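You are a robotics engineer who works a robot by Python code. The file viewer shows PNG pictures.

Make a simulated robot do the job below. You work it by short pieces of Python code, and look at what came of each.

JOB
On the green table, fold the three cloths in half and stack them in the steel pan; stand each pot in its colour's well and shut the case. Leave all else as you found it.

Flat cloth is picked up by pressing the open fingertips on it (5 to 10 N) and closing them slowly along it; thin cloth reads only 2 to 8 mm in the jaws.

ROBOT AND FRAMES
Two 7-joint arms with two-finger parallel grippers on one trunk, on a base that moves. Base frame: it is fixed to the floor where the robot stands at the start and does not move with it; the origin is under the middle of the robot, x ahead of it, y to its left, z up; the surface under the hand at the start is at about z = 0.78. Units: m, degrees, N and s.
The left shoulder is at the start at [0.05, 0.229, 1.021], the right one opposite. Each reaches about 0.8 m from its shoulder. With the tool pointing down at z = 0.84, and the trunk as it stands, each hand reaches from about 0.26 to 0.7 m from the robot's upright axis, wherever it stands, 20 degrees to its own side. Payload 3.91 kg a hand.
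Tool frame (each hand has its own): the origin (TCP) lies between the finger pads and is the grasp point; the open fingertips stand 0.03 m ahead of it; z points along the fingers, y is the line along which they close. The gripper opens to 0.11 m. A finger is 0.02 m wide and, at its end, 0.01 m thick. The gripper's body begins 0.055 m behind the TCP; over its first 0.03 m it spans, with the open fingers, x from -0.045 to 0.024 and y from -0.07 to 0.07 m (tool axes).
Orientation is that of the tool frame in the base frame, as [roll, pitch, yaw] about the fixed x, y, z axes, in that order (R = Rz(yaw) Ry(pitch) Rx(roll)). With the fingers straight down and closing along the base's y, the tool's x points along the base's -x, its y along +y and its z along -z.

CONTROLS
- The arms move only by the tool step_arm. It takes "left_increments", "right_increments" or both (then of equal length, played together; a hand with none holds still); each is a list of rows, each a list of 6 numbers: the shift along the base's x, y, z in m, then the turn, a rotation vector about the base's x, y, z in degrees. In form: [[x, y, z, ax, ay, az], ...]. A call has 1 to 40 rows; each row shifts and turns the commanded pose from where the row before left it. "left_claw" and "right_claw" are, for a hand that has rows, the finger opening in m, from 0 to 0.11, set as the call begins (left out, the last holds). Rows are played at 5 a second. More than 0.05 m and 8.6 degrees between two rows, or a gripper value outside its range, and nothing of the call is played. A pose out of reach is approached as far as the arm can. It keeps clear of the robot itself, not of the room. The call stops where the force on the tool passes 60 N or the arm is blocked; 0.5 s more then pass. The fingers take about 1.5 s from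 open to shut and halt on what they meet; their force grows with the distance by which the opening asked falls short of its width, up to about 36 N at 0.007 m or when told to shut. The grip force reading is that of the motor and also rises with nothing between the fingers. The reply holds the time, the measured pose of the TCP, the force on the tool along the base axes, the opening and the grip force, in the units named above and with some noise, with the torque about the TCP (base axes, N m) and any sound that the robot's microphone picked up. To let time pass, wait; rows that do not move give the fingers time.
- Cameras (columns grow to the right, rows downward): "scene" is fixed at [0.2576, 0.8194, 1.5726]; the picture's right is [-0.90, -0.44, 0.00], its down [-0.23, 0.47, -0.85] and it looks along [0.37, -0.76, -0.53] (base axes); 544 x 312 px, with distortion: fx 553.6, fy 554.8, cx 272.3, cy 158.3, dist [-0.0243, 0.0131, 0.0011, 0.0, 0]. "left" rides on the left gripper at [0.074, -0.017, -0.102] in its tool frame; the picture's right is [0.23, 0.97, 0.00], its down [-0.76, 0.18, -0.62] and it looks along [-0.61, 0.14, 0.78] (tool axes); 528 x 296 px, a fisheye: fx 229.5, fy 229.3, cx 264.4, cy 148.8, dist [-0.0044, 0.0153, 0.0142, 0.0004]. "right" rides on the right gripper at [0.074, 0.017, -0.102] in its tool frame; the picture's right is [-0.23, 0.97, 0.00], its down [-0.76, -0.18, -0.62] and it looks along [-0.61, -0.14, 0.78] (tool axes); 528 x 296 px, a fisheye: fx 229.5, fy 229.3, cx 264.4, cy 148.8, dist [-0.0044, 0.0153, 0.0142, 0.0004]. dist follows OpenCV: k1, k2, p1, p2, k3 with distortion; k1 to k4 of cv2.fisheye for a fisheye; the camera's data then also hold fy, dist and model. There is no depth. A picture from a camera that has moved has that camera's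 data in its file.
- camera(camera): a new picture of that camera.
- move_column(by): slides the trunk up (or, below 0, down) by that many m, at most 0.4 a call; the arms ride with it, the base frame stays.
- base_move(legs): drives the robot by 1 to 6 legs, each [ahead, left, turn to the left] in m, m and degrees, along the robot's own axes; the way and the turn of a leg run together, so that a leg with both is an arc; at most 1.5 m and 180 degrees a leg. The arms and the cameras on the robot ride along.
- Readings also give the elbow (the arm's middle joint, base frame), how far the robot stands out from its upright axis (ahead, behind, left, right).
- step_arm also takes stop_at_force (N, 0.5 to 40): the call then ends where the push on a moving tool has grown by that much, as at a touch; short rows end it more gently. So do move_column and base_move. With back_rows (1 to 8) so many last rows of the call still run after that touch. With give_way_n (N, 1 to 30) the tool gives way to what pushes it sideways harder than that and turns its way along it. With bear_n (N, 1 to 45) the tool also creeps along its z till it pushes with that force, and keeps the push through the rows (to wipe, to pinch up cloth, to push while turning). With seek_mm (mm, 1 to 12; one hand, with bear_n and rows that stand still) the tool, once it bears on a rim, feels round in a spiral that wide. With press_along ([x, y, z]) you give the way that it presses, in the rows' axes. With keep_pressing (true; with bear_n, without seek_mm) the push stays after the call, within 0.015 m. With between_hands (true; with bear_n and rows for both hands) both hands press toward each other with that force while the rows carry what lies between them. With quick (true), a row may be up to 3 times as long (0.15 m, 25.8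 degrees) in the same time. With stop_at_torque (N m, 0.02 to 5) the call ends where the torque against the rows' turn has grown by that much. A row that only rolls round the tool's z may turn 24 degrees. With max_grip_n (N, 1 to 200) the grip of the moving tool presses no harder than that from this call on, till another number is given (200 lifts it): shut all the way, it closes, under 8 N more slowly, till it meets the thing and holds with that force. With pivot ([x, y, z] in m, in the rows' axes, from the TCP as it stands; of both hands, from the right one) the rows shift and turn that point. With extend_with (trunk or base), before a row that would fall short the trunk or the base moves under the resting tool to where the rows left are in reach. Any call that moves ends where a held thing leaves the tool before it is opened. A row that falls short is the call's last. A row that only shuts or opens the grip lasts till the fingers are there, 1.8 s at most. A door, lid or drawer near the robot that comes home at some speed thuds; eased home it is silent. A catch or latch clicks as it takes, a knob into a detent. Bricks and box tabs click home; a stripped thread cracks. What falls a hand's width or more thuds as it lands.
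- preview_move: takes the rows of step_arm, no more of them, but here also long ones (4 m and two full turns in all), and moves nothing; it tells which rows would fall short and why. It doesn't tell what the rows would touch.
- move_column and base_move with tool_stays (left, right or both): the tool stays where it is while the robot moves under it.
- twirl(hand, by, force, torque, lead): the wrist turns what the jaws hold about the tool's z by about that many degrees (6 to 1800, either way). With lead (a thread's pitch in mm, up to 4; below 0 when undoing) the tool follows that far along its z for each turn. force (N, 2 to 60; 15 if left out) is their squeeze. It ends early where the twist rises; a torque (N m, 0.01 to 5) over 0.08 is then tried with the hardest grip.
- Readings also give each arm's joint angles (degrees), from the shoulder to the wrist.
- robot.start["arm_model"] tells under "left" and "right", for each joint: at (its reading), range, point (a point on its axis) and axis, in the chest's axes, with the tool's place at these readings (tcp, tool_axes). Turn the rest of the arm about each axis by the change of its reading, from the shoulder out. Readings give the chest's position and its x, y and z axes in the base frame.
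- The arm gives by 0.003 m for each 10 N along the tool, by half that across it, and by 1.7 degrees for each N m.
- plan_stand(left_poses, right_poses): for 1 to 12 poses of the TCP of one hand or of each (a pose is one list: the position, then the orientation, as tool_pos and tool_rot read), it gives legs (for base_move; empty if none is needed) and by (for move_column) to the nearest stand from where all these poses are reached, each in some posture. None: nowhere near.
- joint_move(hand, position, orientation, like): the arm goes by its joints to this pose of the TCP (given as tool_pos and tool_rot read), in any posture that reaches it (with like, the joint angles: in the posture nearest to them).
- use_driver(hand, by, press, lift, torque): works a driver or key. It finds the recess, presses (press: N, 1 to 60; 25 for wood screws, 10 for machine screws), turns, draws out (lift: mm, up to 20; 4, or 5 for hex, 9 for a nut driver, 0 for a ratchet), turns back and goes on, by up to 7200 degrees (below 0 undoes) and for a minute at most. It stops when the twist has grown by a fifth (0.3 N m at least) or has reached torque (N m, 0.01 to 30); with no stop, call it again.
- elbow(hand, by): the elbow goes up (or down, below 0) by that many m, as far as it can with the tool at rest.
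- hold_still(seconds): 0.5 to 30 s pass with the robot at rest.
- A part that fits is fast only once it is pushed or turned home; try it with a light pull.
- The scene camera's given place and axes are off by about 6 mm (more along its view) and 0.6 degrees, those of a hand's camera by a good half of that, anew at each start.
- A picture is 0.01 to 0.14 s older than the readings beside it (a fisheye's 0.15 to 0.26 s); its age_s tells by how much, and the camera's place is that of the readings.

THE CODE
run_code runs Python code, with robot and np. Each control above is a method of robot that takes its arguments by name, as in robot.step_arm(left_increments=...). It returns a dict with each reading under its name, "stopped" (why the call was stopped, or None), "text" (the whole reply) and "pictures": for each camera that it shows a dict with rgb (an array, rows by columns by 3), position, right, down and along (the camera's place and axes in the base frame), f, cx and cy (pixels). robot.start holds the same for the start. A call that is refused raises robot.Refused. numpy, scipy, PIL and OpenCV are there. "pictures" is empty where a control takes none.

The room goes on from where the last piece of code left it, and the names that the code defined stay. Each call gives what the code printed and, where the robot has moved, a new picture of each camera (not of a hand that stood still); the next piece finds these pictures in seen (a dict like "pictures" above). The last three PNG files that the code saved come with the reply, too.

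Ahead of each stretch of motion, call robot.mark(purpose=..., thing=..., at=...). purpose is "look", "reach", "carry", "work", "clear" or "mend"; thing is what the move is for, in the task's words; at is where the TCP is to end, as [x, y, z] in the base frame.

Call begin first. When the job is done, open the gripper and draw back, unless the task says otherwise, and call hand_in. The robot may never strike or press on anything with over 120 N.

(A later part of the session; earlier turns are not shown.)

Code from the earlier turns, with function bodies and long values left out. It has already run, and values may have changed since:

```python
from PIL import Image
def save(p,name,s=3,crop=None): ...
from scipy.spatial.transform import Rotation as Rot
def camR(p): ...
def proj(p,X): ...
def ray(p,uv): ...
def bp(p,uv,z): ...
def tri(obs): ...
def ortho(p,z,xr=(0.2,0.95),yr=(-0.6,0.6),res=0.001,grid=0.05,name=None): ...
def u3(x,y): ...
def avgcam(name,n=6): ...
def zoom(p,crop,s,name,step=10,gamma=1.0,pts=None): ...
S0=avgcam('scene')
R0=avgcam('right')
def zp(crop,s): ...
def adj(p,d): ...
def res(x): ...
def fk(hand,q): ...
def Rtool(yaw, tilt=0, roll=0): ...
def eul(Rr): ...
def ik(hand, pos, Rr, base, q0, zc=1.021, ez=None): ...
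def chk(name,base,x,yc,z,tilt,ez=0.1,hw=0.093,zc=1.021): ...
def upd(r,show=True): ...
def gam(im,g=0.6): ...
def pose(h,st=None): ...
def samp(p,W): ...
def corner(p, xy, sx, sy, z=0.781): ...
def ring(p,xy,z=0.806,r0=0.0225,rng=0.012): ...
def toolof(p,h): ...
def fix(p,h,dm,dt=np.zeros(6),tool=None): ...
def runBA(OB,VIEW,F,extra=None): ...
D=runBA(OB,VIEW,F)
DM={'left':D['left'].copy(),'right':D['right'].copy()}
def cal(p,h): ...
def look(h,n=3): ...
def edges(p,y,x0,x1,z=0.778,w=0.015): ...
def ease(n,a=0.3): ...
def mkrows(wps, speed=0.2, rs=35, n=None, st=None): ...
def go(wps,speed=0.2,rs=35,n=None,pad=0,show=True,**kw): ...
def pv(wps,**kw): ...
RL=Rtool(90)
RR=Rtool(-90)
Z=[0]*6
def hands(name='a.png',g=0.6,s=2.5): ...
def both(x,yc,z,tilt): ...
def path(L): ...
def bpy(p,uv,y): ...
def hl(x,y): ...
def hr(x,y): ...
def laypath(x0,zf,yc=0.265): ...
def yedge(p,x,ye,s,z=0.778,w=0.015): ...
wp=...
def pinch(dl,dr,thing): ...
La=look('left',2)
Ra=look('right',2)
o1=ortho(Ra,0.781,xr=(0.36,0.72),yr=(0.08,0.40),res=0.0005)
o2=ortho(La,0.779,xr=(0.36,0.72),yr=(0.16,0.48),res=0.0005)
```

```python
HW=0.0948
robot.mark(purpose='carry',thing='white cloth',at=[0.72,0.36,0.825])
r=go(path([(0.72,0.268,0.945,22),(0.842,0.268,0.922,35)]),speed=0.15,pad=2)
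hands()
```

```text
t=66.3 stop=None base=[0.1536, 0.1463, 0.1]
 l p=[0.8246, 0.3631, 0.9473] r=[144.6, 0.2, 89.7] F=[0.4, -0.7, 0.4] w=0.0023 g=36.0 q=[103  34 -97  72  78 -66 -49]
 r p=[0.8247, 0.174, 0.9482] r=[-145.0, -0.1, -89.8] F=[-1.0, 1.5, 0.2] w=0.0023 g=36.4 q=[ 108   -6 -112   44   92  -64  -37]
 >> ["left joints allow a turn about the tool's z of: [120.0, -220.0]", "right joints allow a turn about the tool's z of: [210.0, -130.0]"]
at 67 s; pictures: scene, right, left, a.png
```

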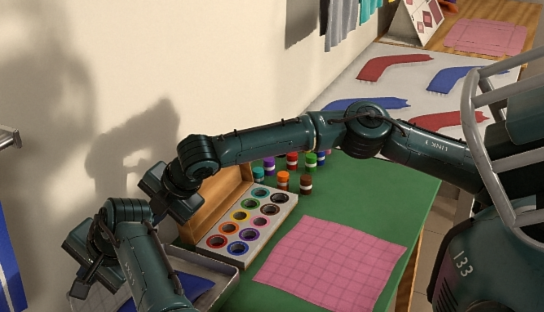

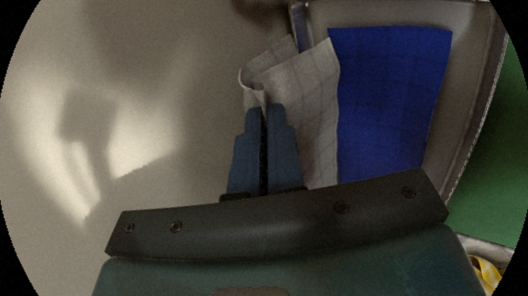

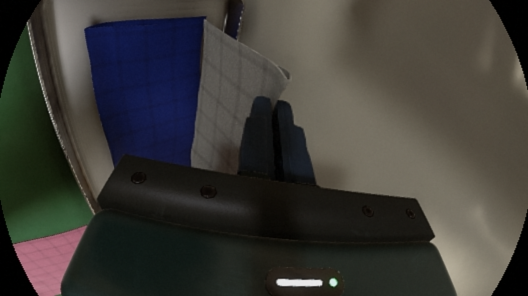

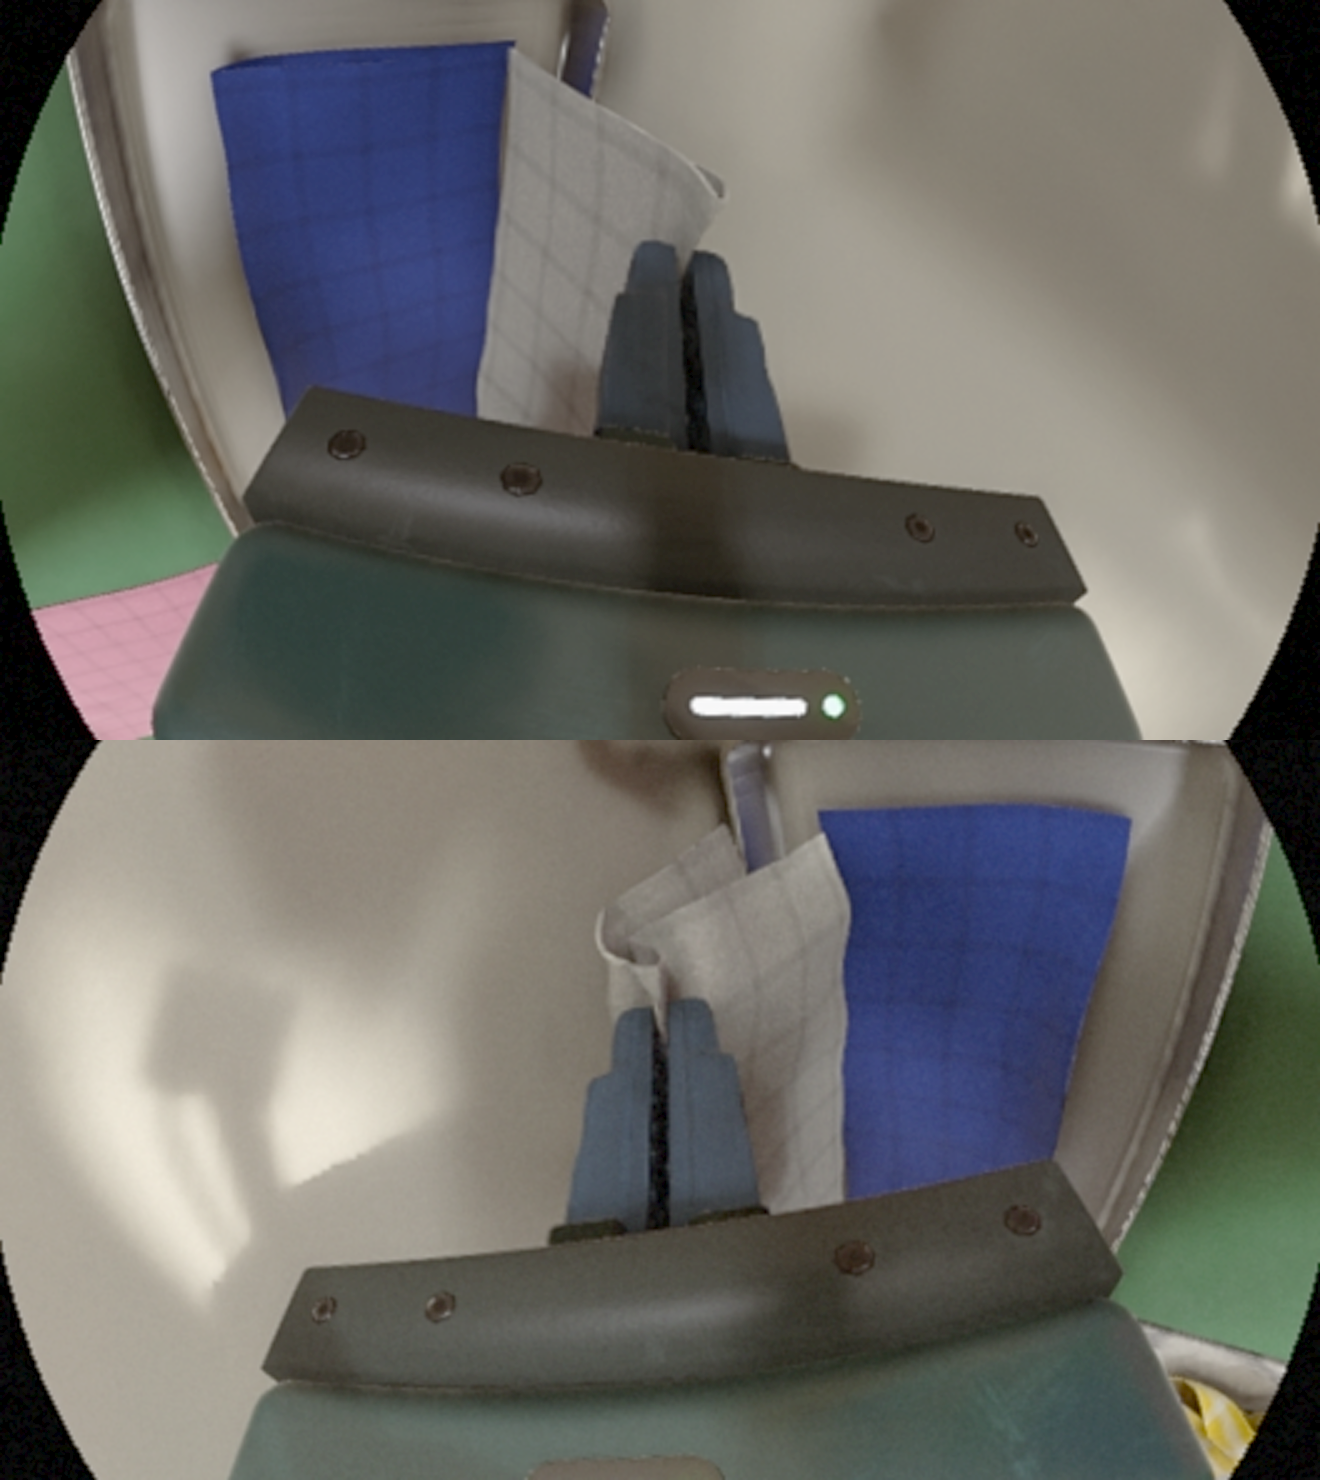

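```python
La=look('left',2);Ra=look('right',2)
print(bp(La,[hl(510,50),hl(495,250),hl(477,400)],0.82)); print(bp(Ra,[hr(823,833),hr(726,824),hr(849,910),hr(846,1030),hr(845,1190)],0.822))
print('blue',bp(La,[hl(514,42),hl(212,72)],0.786),bp(Ra,[hr(819,811),hr(1131,819)],0.788))
```

```text
[[0.8323 0.4024 0.82  ]
 [0.8356 0.3182 0.82  ]
 [0.8302 0.2336 0.82  ]]
[[0.835  0.148  0.822 ]
 [0.875  0.1433 0.822 ]
 [0.828  0.1782 0.822 ]
 [0.8329 0.2334 0.822 ]
 [0.8356 0.3361 0.822 ]]
blue [[0.8477 0.4004 0.786 ]
 [0.7278 0.3936 0.786 ]] [[0.8491 0.1465 0.788 ]
 [0.7255 0.1424 0.788 ]]
at 67 s; pictures: none, as the robot has not moved
```

```python
robot.mark(purpose='carry',thing='white cloth',at=[0.715,0.362,0.827])
zf=0.788; yc=0.266
r=go(path([(0.842,yc,zf+0.110,35),(0.829,yc,zf+0.093,35),(0.802,yc,zf+0.073,35),(0.768,yc,zf+0.046,36),(0.744,yc,zf+0.024,37),(0.734,yc,zf+0.014,37)]),speed=0.06,pad=1)
hands()
```

```text
t=71.0 stop=None base=[0.1536, 0.1463, 0.1]
 l p=[0.7158, 0.3613, 0.8251] r=[143.5, -0.2, 90.1] F=[0.9, -0.4, 0.5] w=0.0023 g=35.9 q=[  95   49 -104  105   56  -62  -22]
 r p=[0.7158, 0.1713, 0.8277] r=[-143.2, -0.1, -90.3] F=[-0.7, 1.7, 0.4] w=0.0023 g=35.3 q=[ 111    1 -124   85   74  -56    4]
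 >> ["left joints allow a turn about the tool's z of: [170.0, -280.0]", "right joints allow a turn about the tool's z of: [230.0, -180.0]"]
at 73 s; pictures: scene, right, left, a.png
```

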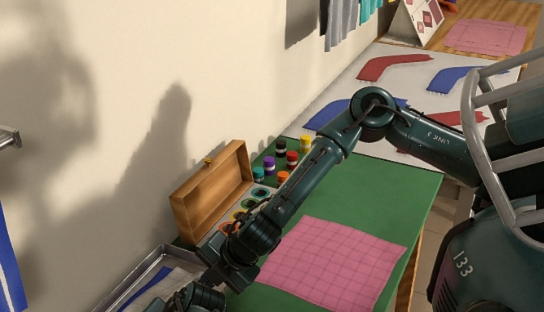

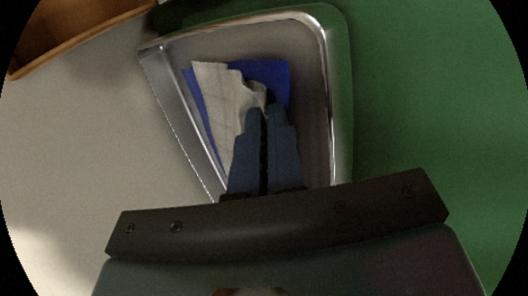

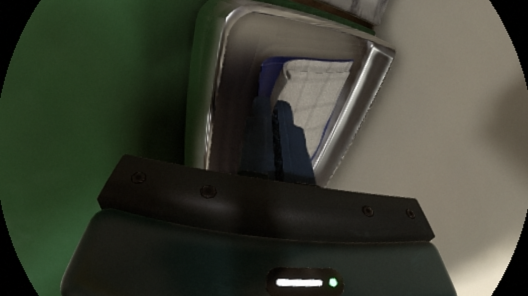

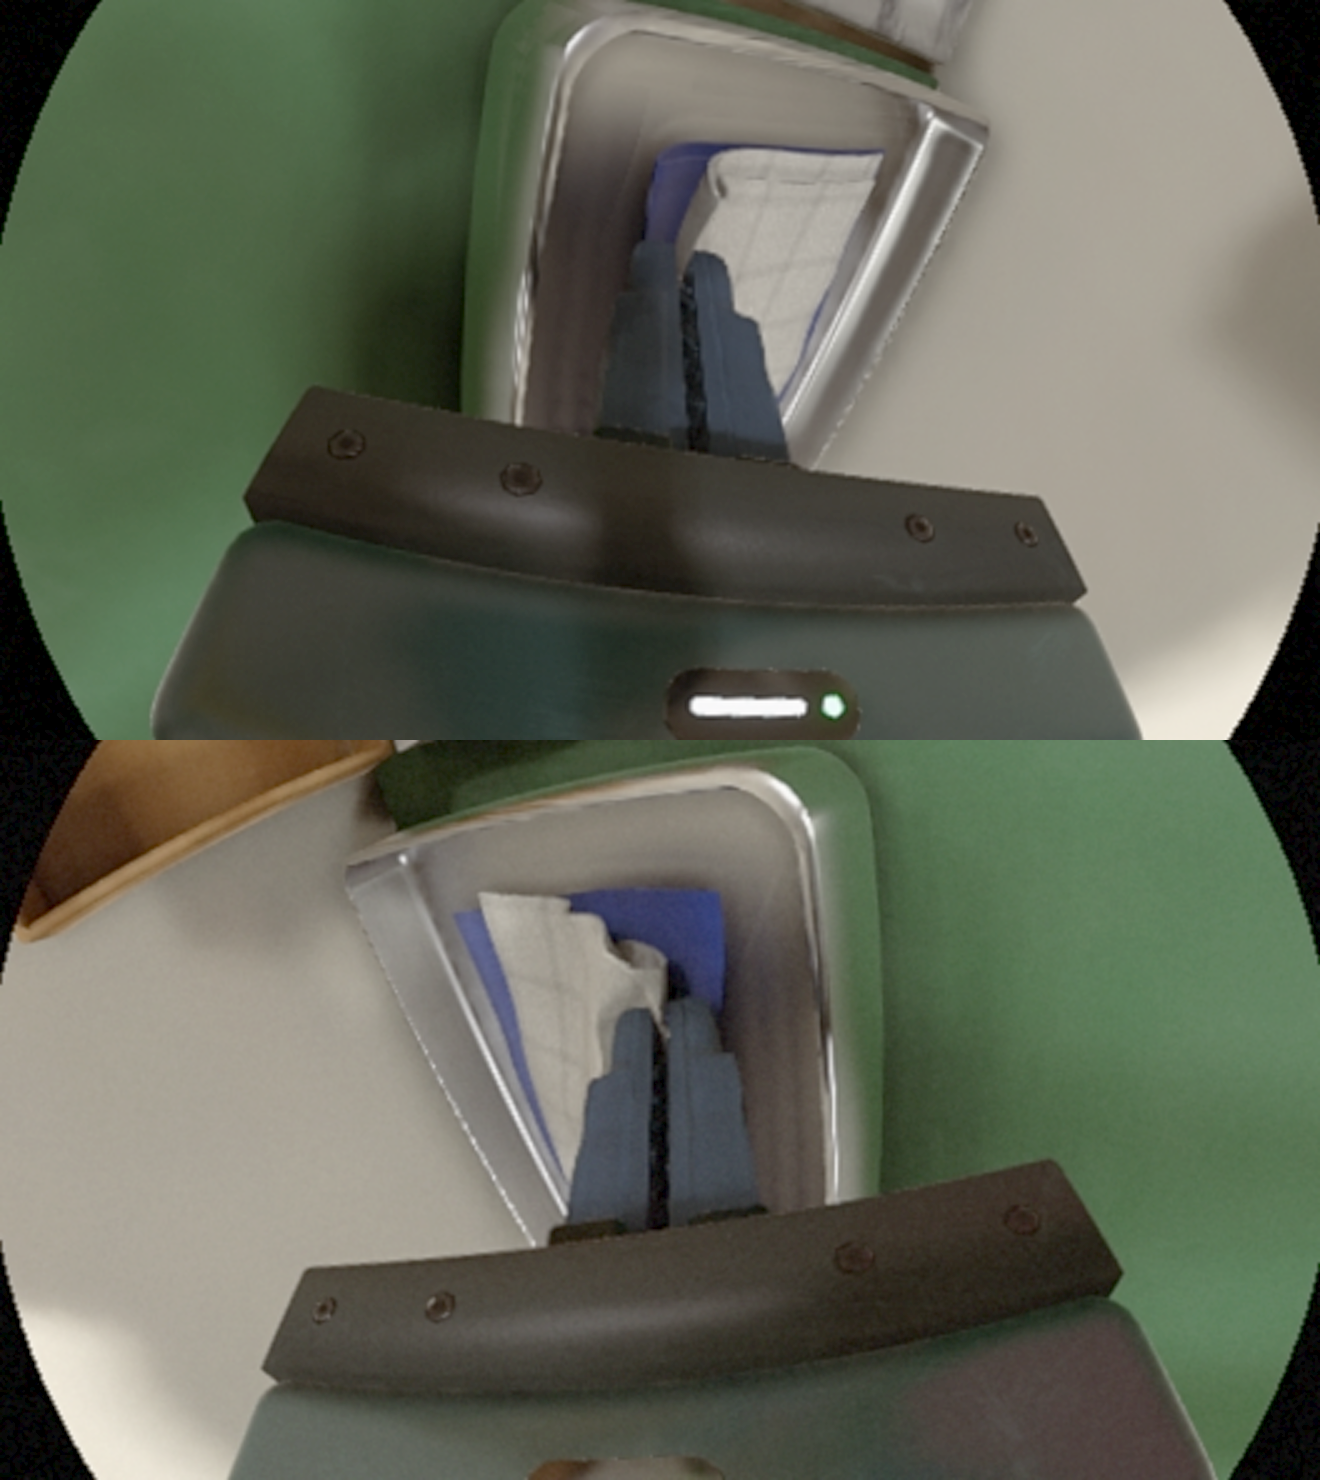

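```python
Ra=look('right',6);La=look('left',3)
zoom(Ra,(165,40,305,150),10,'a.png',gamma=0.55)
zoom(La,(240,40,380,150),8,'b.png',gamma=0.55)
print(bp(Ra,[hr(480,892),hr(568,897),hr(570,911),hr(600,915)],0.793),bp(La,[hl(884,153),hl(876,179)],0.791))
```

```text
[[0.8106 0.1327 0.793 ]
 [0.768  0.1367 0.793 ]
 [0.769  0.1411 0.793 ]
 [0.7574 0.1425 0.793 ]] [[0.8329 0.3982 0.791 ]
 [0.8346 0.3873 0.791 ]]
at 78 s; pictures: a.png, b.png
```

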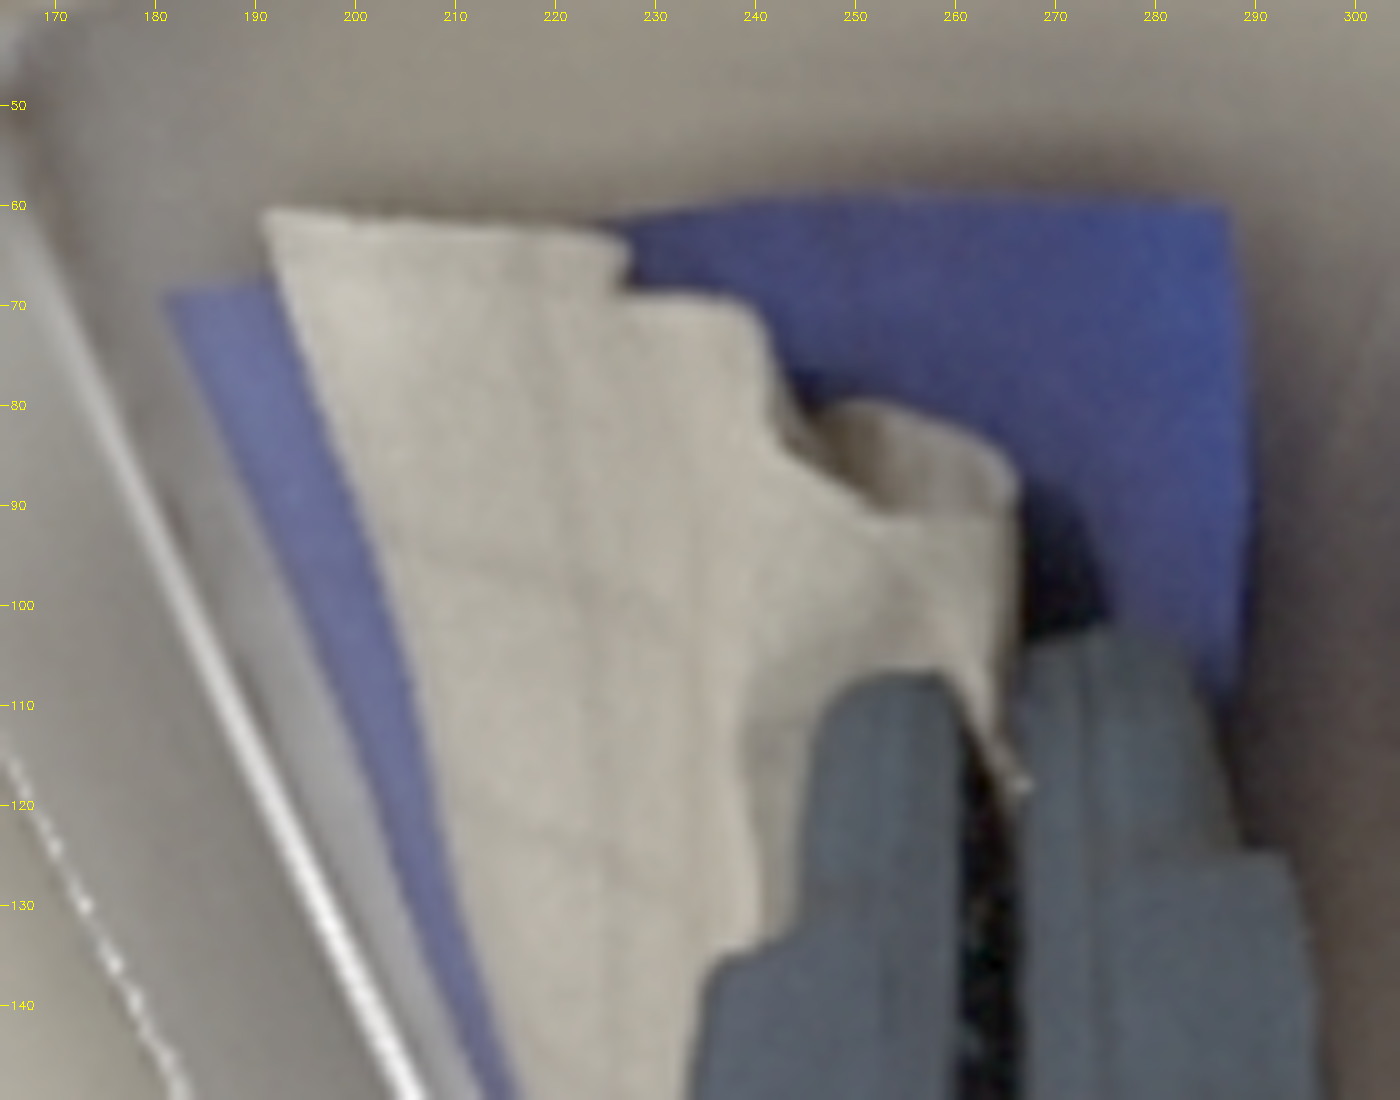

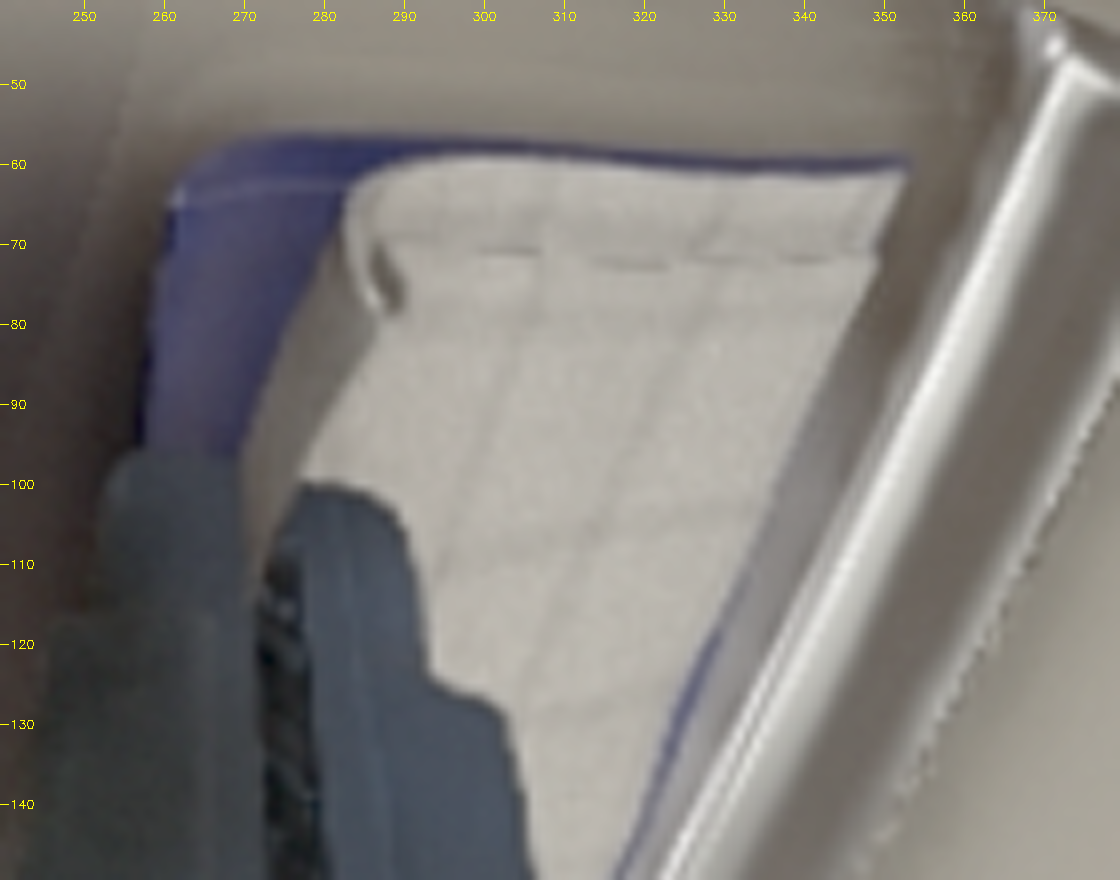

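```python
robot.mark(purpose='clear',thing='white cloth',at=[0.667,0.36,0.927])
r=upd(robot.step_arm(left_increments=[Z],right_increments=[Z],left_claw=0.016,right_claw=0.016),False)
r=go(path([(0.716,yc,0.818,37),(0.695,yc,0.848,34),(0.665,yc,0.90,22)]),speed=0.09,pad=1)
La=look('left');Ra=look('right')
zoom(Ra,(130,0,330,200),6,'a.png',gamma=0.6)
zoom(La,(220,0,420,200),6,'b.png',gamma=0.6)
o1=ortho(La,0.79,xr=(0.62,0.92),yr=(0.04,0.48),res=0.0006); o2=ortho(Ra,0.792,xr=(0.62,0.92),yr=(0.04,0.48),res=0.0006)
Image.fromarray(gam(np.hstack([o1,o2]),0.6)).save('c.png')
```

```text
t=80.8 stop=None base=[0.1536, 0.1463, 0.1]
 l p=[0.6536, 0.3604, 0.9285] r=[157.9, 0.2, 90.1] F=[0.4, -0.3, 0.2] w=0.0162 g=0.1 q=[109  51 -98 108  85 -81 -32]
 r p=[0.6534, 0.1709, 0.9301] r=[-157.8, 0.3, -90.0] F=[-0.5, 0.7, 0.3] w=0.0162 g=0.1 q=[ 120    7 -111   89   99  -70  -11]
 >> ["left joints allow a turn about the tool's z of: [140.0, -200.0]", "right joints allow a turn about the tool's z of: [200.0, -160.0]"]
at 81 s; pictures: scene, right, left, a.png, b.png, c.png
```

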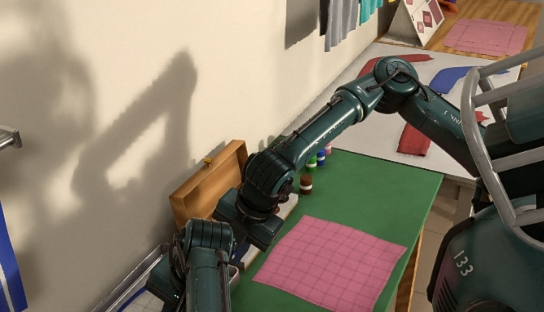

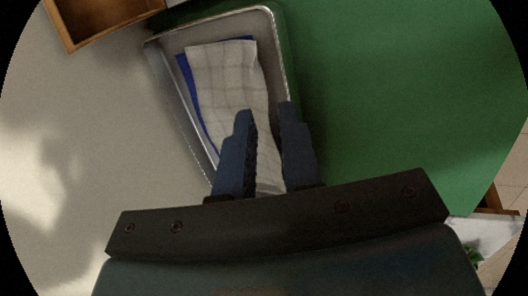

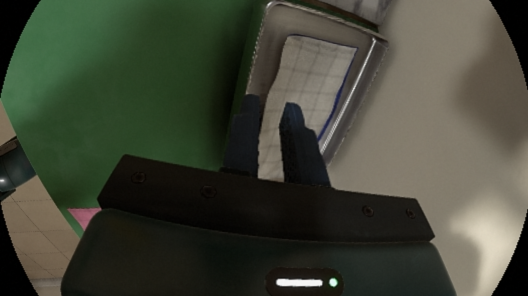

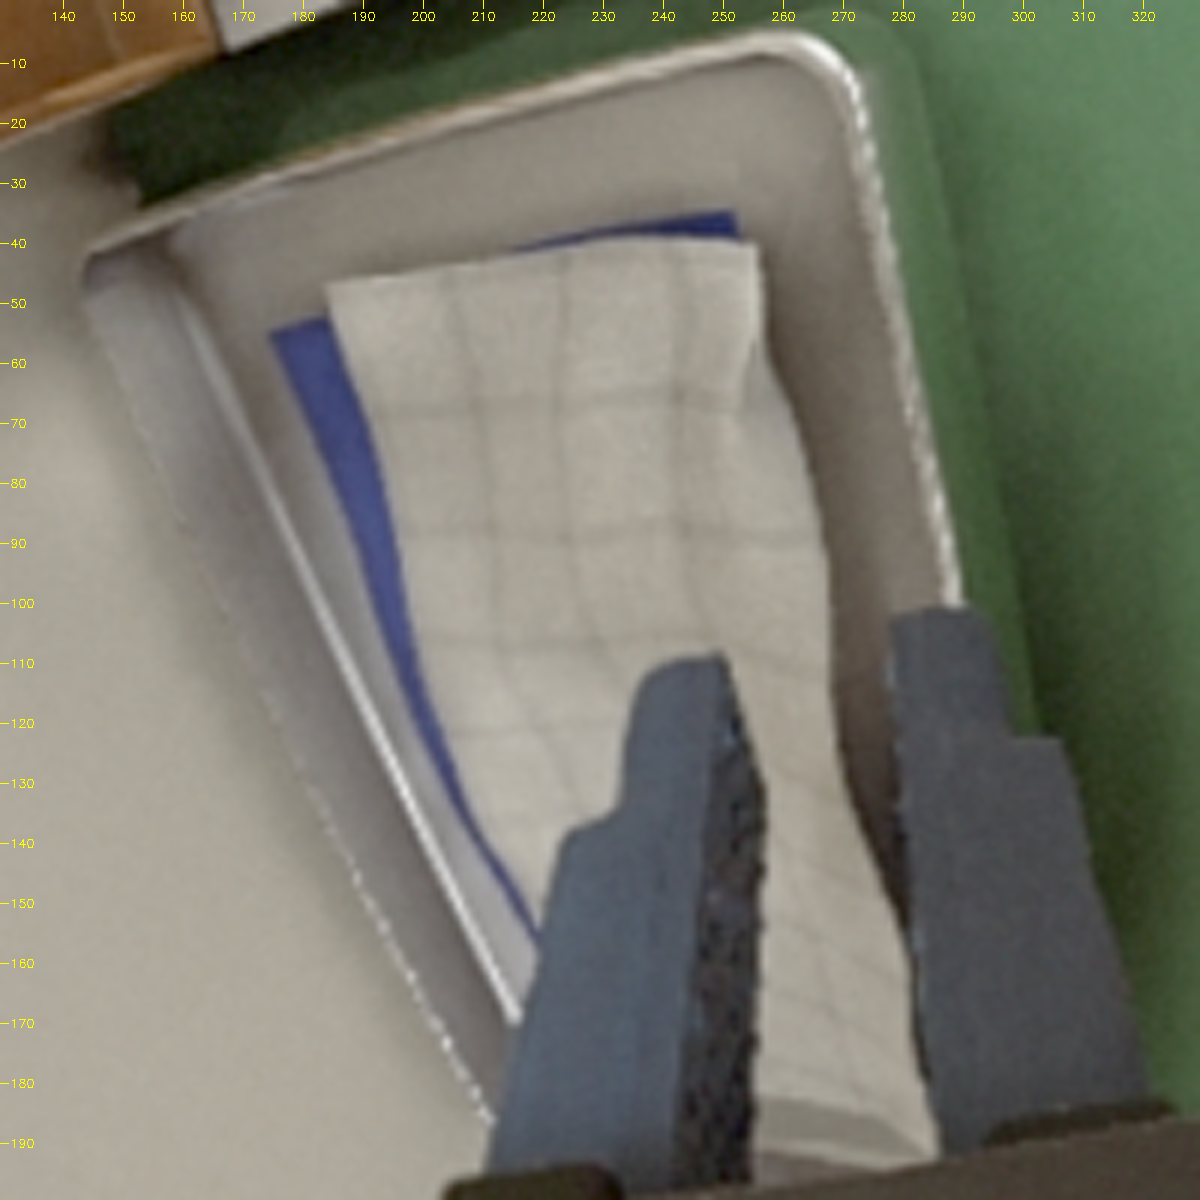

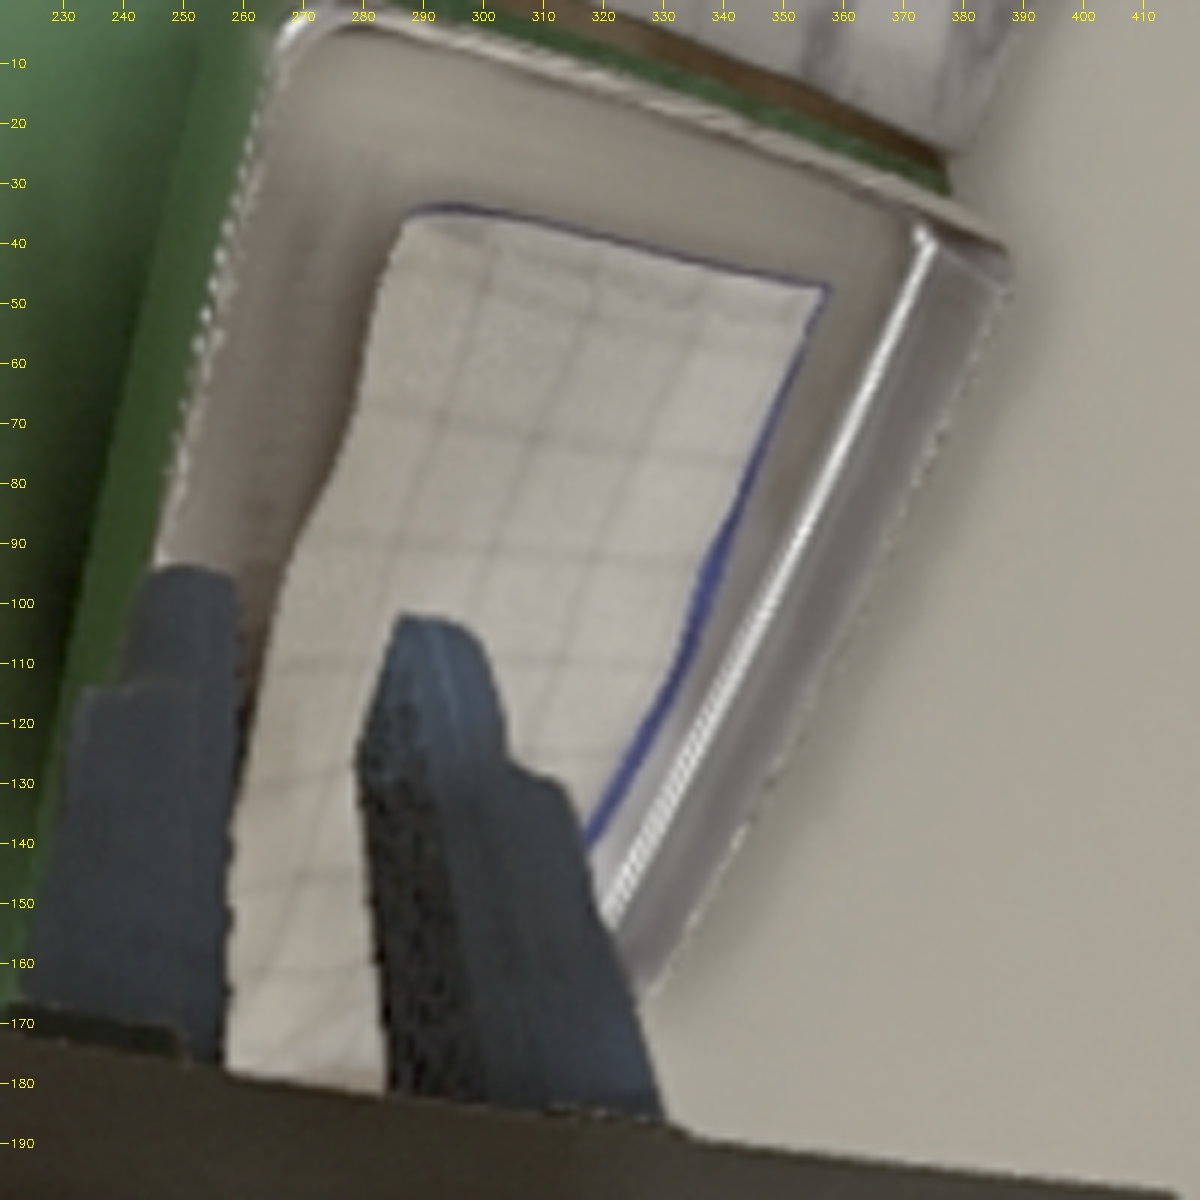

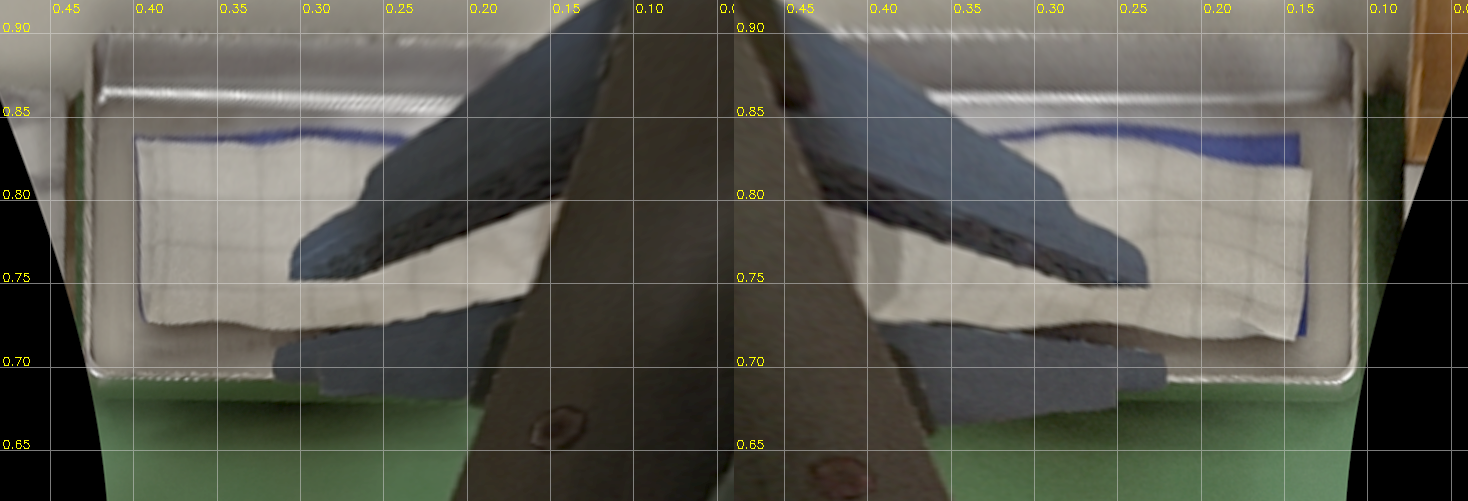

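```python
robot.mark(purpose='reach',thing='pink cloth',at=[0.538,0.068,0.809])
RLp=Rtool(87.5);RRp=Rtool(-92.5)
wp={'left':[([0.56,0.13,0.90],Rtool(88,5)),([0.538,0.068,0.826],RLp)],'right':[([0.553,-0.058,0.902],Rtool(-92,5)),([0.530,-0.119,0.828],RRp)]}
r=go(wp,speed=0.18,pad=1,left_claw=0.05,right_claw=0.05)
La=look('left');Ra=look('right')
print(np.round(edges(La,0.068,0.418,0.663,z=0.779,w=0.012),4),np.round(edges(Ra,-0.119,0.409,0.656,z=0.781,w=0.01),4),yedge(La,0.538,0.10,1,z=0.779),yedge(Ra,0.53,-0.15,-1,z=0.781))
o1=ortho(Ra,0.781,xr=(0.36,0.72),yr=(-0.22,0.10),res=0.0005); o2=ortho(La,0.779,xr=(0.36,0.72),yr=(-0.14,0.18),res=0.0005)
Image.fromarray(gam(np.hstack([o2,o1]),0.7)).save('a.png')
zoom(avgcam('scene',4),(80,220,250,312),9,'b.png',gamma=0.7)
```

```text
t=83.8 stop=None base=[0.1536, 0.1463, 0.1]
 l p=[0.5375, 0.0688, 0.8248] r=[-179.6, 0.0, 87.6] F=[0.2, -0.3, -0.2] w=0.0502 g=0.1 q=[ 97   2 -98  92  97 -82  -4]
 r p=[0.5297, -0.1196, 0.828] r=[179.8, 0.0, -92.5] F=[-0.2, 0.1, 0.2] w=0.0502 g=0.0 q=[ 118   62 -123  122   97  -77  -32]
 >> ["left joints allow a turn about the tool's z of: [160.0, -180.0]", "right joints allow a turn about the tool's z of: [200.0, -140.0]"]
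[0.4237 0.6644 0.544 ] [0.4074 0.6516 0.5295] 0.10621532482529053 -0.15396517384332403
at 84 s; pictures: scene, right, left, a.png, b.png
```

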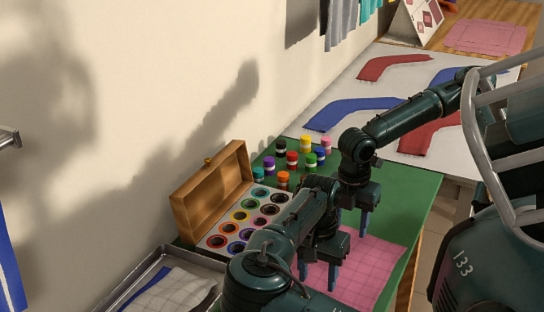

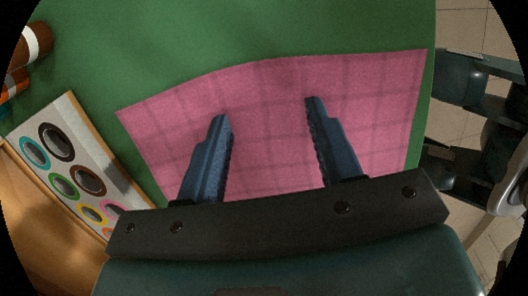

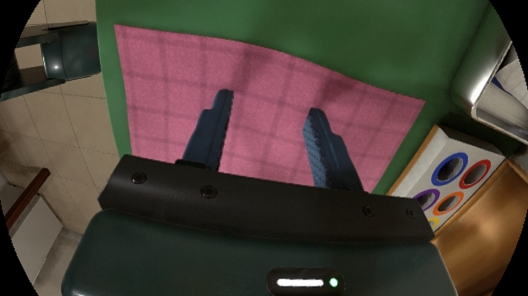

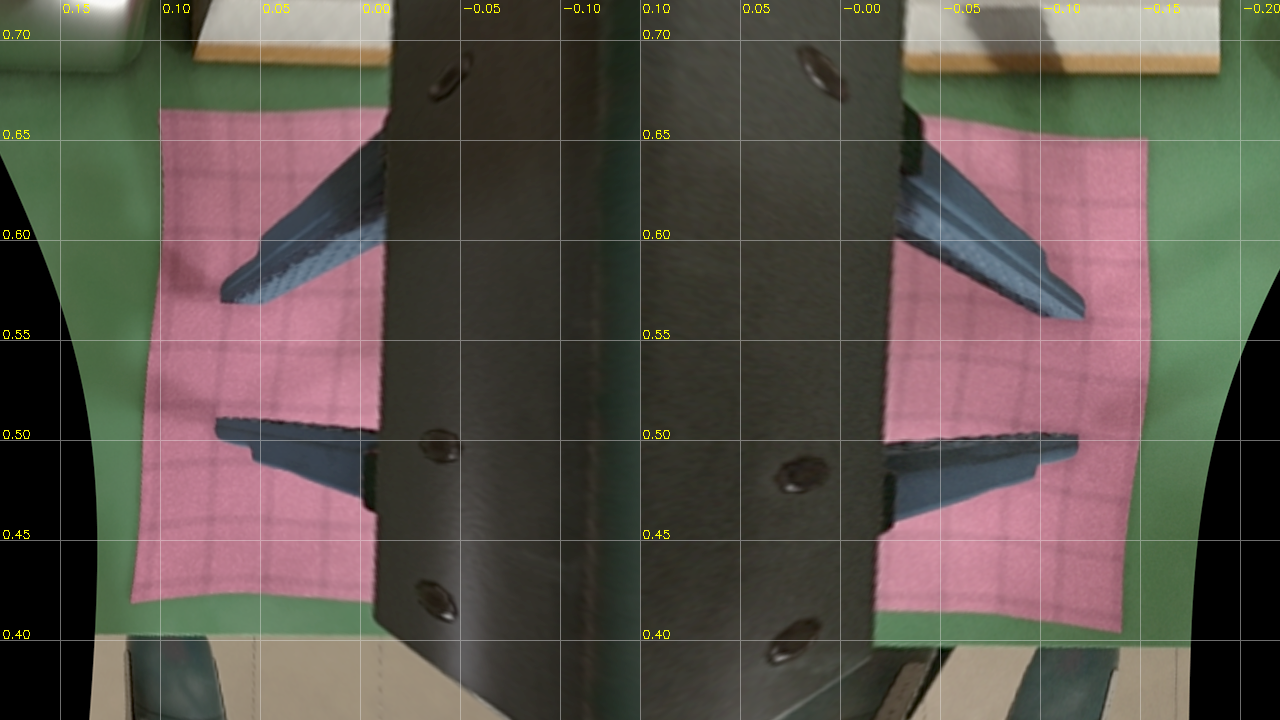

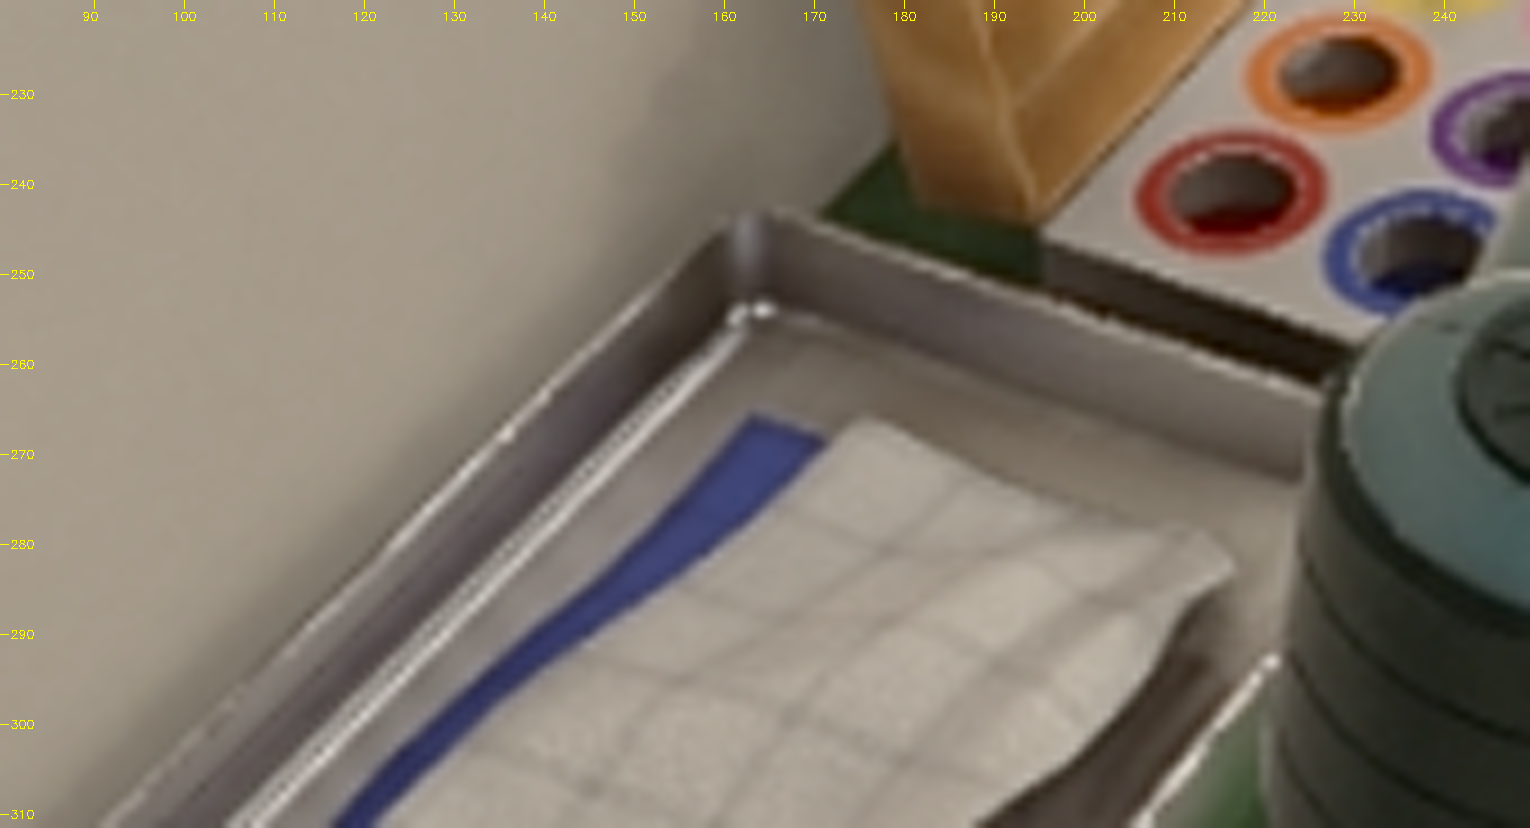

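```python
Sx=cal(S0,'scene')
Rp=fix(R0,'right',DM['right'],tool=(np.array([0.6534,0.1709,0.9301]),Rot.from_euler('xyz',[-157.8,0.3,-90.0],degrees=True).as_matrix()))
print('blue corner',tri([(Sx,(163,265.3)),(Rp,(174.5,54.5))]))
print('white hem corner',tri([(Sx,(175.7,265.5)),(Rp,(183.7,46.5))]))
print('white fold corner',tri([(Sx,(216.5,282.3)),(Rp,(256,40))]))
print('white line3',tri([(Sx,(208.5,278.3)),(Rp,(242,39))]))
print('white line2',tri([(Sx,(197.5,276.3)),(Rp,(223.5,40.5))]))
print('white line1',tri([(Sx,(186.3,271.5)),(Rp,(204.5,44))]))
print('cross 2,1',tri([(Sx,(187.5,284)),(Rp,(223,66))]),tri([(Sx,(199.5,287)),(Rp,(242,65))]))
```

```text
blue corner (array([0.8521, 0.1422, 0.7805]), [array([0.2, 0.3]), array([-0.4,  0.1])])
white hem corner (array([0.8255, 0.134 , 0.7839]), [array([0.1, 0.1]), array([-0.2,  0. ])])
white fold corner (array([0.7185, 0.1447, 0.7885]), [array([0.8, 0.5]), array([-1.6,  0.5])])
white line3 (array([0.7379, 0.1413, 0.787 ]), [array([1.4, 1.1]), array([-2.9,  0.9])])
white line2 (array([0.7665, 0.1398, 0.7801]), [array([1. , 0.9]), array([-2.1,  0.6])])
white line1 (array([0.795 , 0.1385, 0.781 ]), [array([0.7, 0.8]), array([-1.7,  0.4])])
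cross 2,1 (array([0.7719, 0.1709, 0.7859]), [array([0.1, 0.1]), array([-0.2,  0. ])]) (array([0.7425, 0.1716, 0.7902]), [array([0.3, 0.2]), array([-0.5,  0.1])])
at 84 s; pictures: none, as the robot has not moved
```

```python
pinch((0.0052,0.004),(0.0,-0.001),'pink cloth')
La=look('left',2);Ra=look('right',2)
print(np.round(edges(La,0.072,0.443,0.644,z=0.779),4),np.round(edges(Ra,-0.12,0.428,0.631,z=0.781),4))
o1=ortho(Ra,0.781,xr=(0.36,0.72),yr=(-0.22,0.10),res=0.0005); o2=ortho(La,0.779,xr=(0.36,0.72),yr=(-0.14,0.18),res=0.0005)
Image.fromarray(gam(np.hstack([o2,o1]),0.7)).save('a.png')
```

```text
t=85.6 stop=None base=[0.1536, 0.1463, 0.1]
 l p=[0.5431, 0.0723, 0.8095] r=[-180.0, 0.1, 87.6] F=[-1.2, 0.6, 6.5] w=0.0499 g=0.1 q=[  96    2 -100   91   96  -80   -5]
 r p=[0.5299, -0.1201, 0.8116] r=[179.8, -0.2, -92.5] F=[-0.4, -0.5, 7.4] w=0.0502 g=0.3 q=[ 115   62 -124  122   94  -75  -32]
 >> ["left joints allow a turn about the tool's z of: [160.0, -180.0]", "right joints allow a turn about the tool's z of: [200.0, -140.0]"]
86.6 0.0371 0.0368 [1.8, -0.4, 6.0] [-1.4, -0.3, 7.6]
87.6 0.0244 0.0246 [0.8, -0.1, 0.6] [-0.4, 0.4, 1.0]
89.1 0.0122 0.0128 [0.7, -0.3, 6.5] [-1.6, 1.4, 7.0]
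t=94.6 stop=None base=[0.1536, 0.1463, 0.1]
 l p=[0.5447, 0.0723, 0.8093] r=[179.7, 0.2, 87.7] F=[0.9, 0.2, 6.5] w=0.0023 g=35.4 q=[  95    3 -100   91   95  -80   -4]
 r p=[0.5295, -0.1195, 0.8117] r=[179.8, -0.4, -92.4] F=[-1.8, -0.2, 7.0] w=0.0026 g=6.1 q=[ 115   62 -123  122   94  -75  -31]
 >> ["left joints allow a turn about the tool's z of: [160.0, -180.0]", "right joints allow a turn about the tool's z of: [200.0, -140.0]"]
[0.439  0.6512 0.5451] [0.4254 0.6349 0.5301]
at 95 s; pictures: scene, right, left, a.png
```

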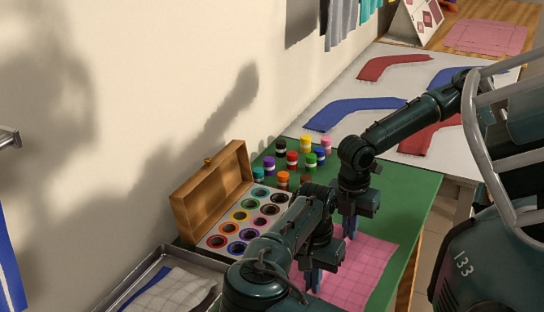

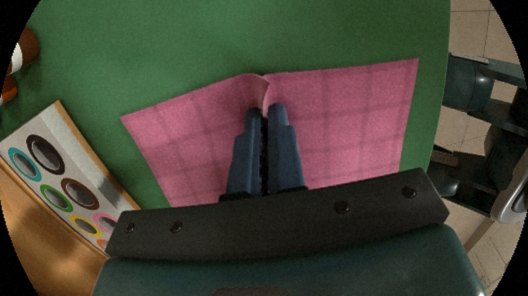

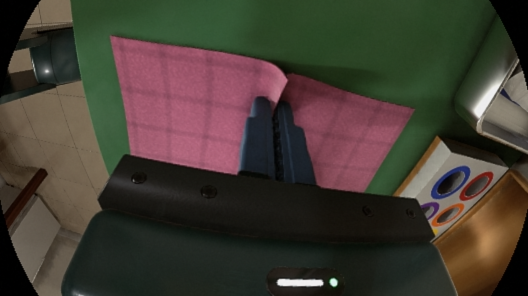

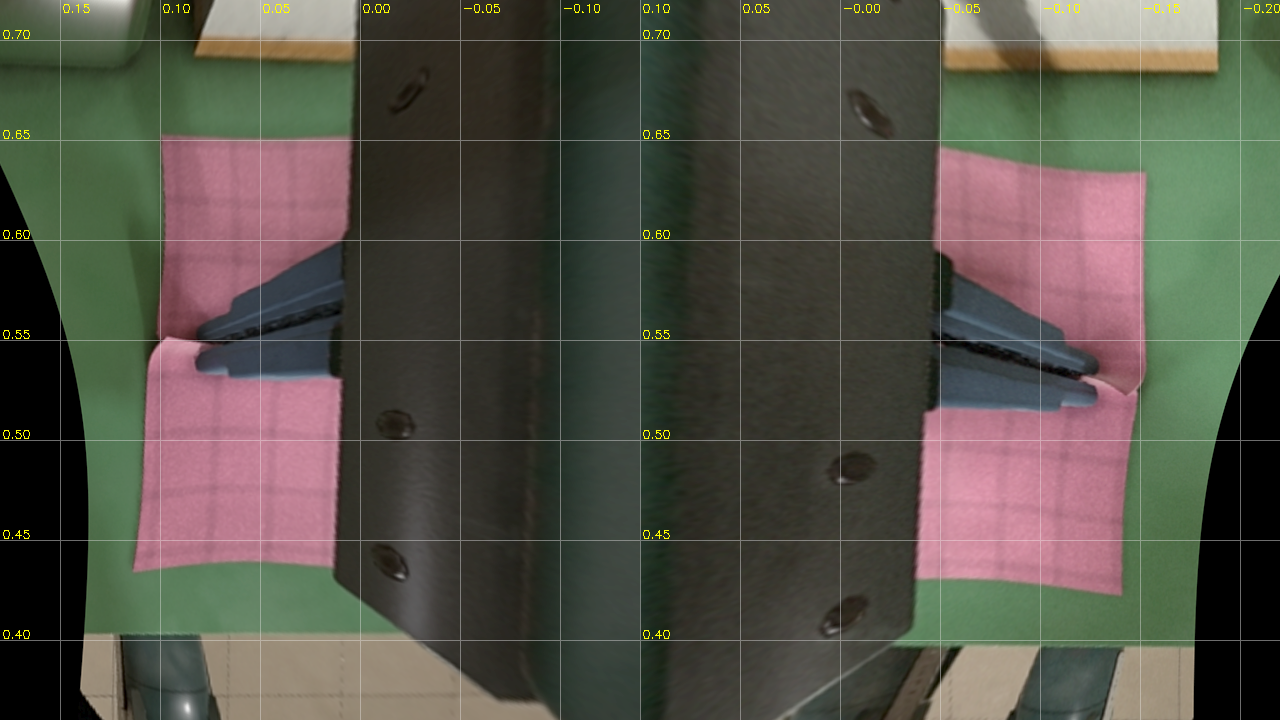

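```python
robot.mark(purpose='work',thing='pink cloth',at=[0.54,0.072,0.972])
r=go({'left':[([0.5447,0.072,0.90],Rtool(87.7)),([0.54,0.074,0.975],RL)],'right':[([0.5295,-0.1195,0.9024],Rtool(-92.4)),([0.54,-0.1175,0.977],RR)]},speed=0.1,pad=1,left_claw=0,right_claw=0)
hands('b.png')
HW=0.095
if min(r['left_gripper_width'],r['right_gripper_width'])>0.0015:
    robot.mark(purpose='carry',thing='pink cloth',at=[0.72,0.36,0.83])
    r=go(path([(0.60,0.15,0.945,8),(0.72,0.266,0.945,23),(0.84,0.266,0.925,35)]),speed=0.15,pad=2)
    hands()
```

```text
t=97.8 stop=None base=[0.1536, 0.1463, 0.1]
 l p=[0.5403, 0.0739, 0.9716] r=[-179.9, 0.2, 89.9] F=[0.2, 0.2, -0.3] w=0.0023 g=36.3 q=[109   3 -86  86 109 -96  -5]
 r p=[0.5406, -0.1176, 0.9748] r=[-180.0, 0.3, -90.1] F=[-0.4, 0.6, 0.0] w=0.0026 g=6.0 q=[ 130   59 -111  113  114  -95  -38]
 >> ["left joints allow a turn about the tool's z of: [170.0, -200.0]", "right joints allow a turn about the tool's z of: [220.0, -130.0]"]
t=102.6 stop=None base=[0.1536, 0.1463, 0.1]
 l p=[0.8228, 0.3601, 0.9485] r=[145.0, 0.0, 89.9] F=[0.3, 0.0, 0.4] w=0.0023 g=35.7 q=[100  34 -91  72  74 -70 -49]
 r p=[0.8229, 0.1704, 0.9514] r=[-145.2, 0.3, -90.0] F=[-0.5, 1.2, 0.0] w=0.0026 g=6.2 q=[ 109   -6 -113   45   94  -64  -37]
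 >> ["left joints allow a turn about the tool's z of: [120.0, -230.0]", "right joints allow a turn about the tool's z of: [210.0, -130.0]"]
at 104 s; pictures: scene, right, left, b.png, a.png
```

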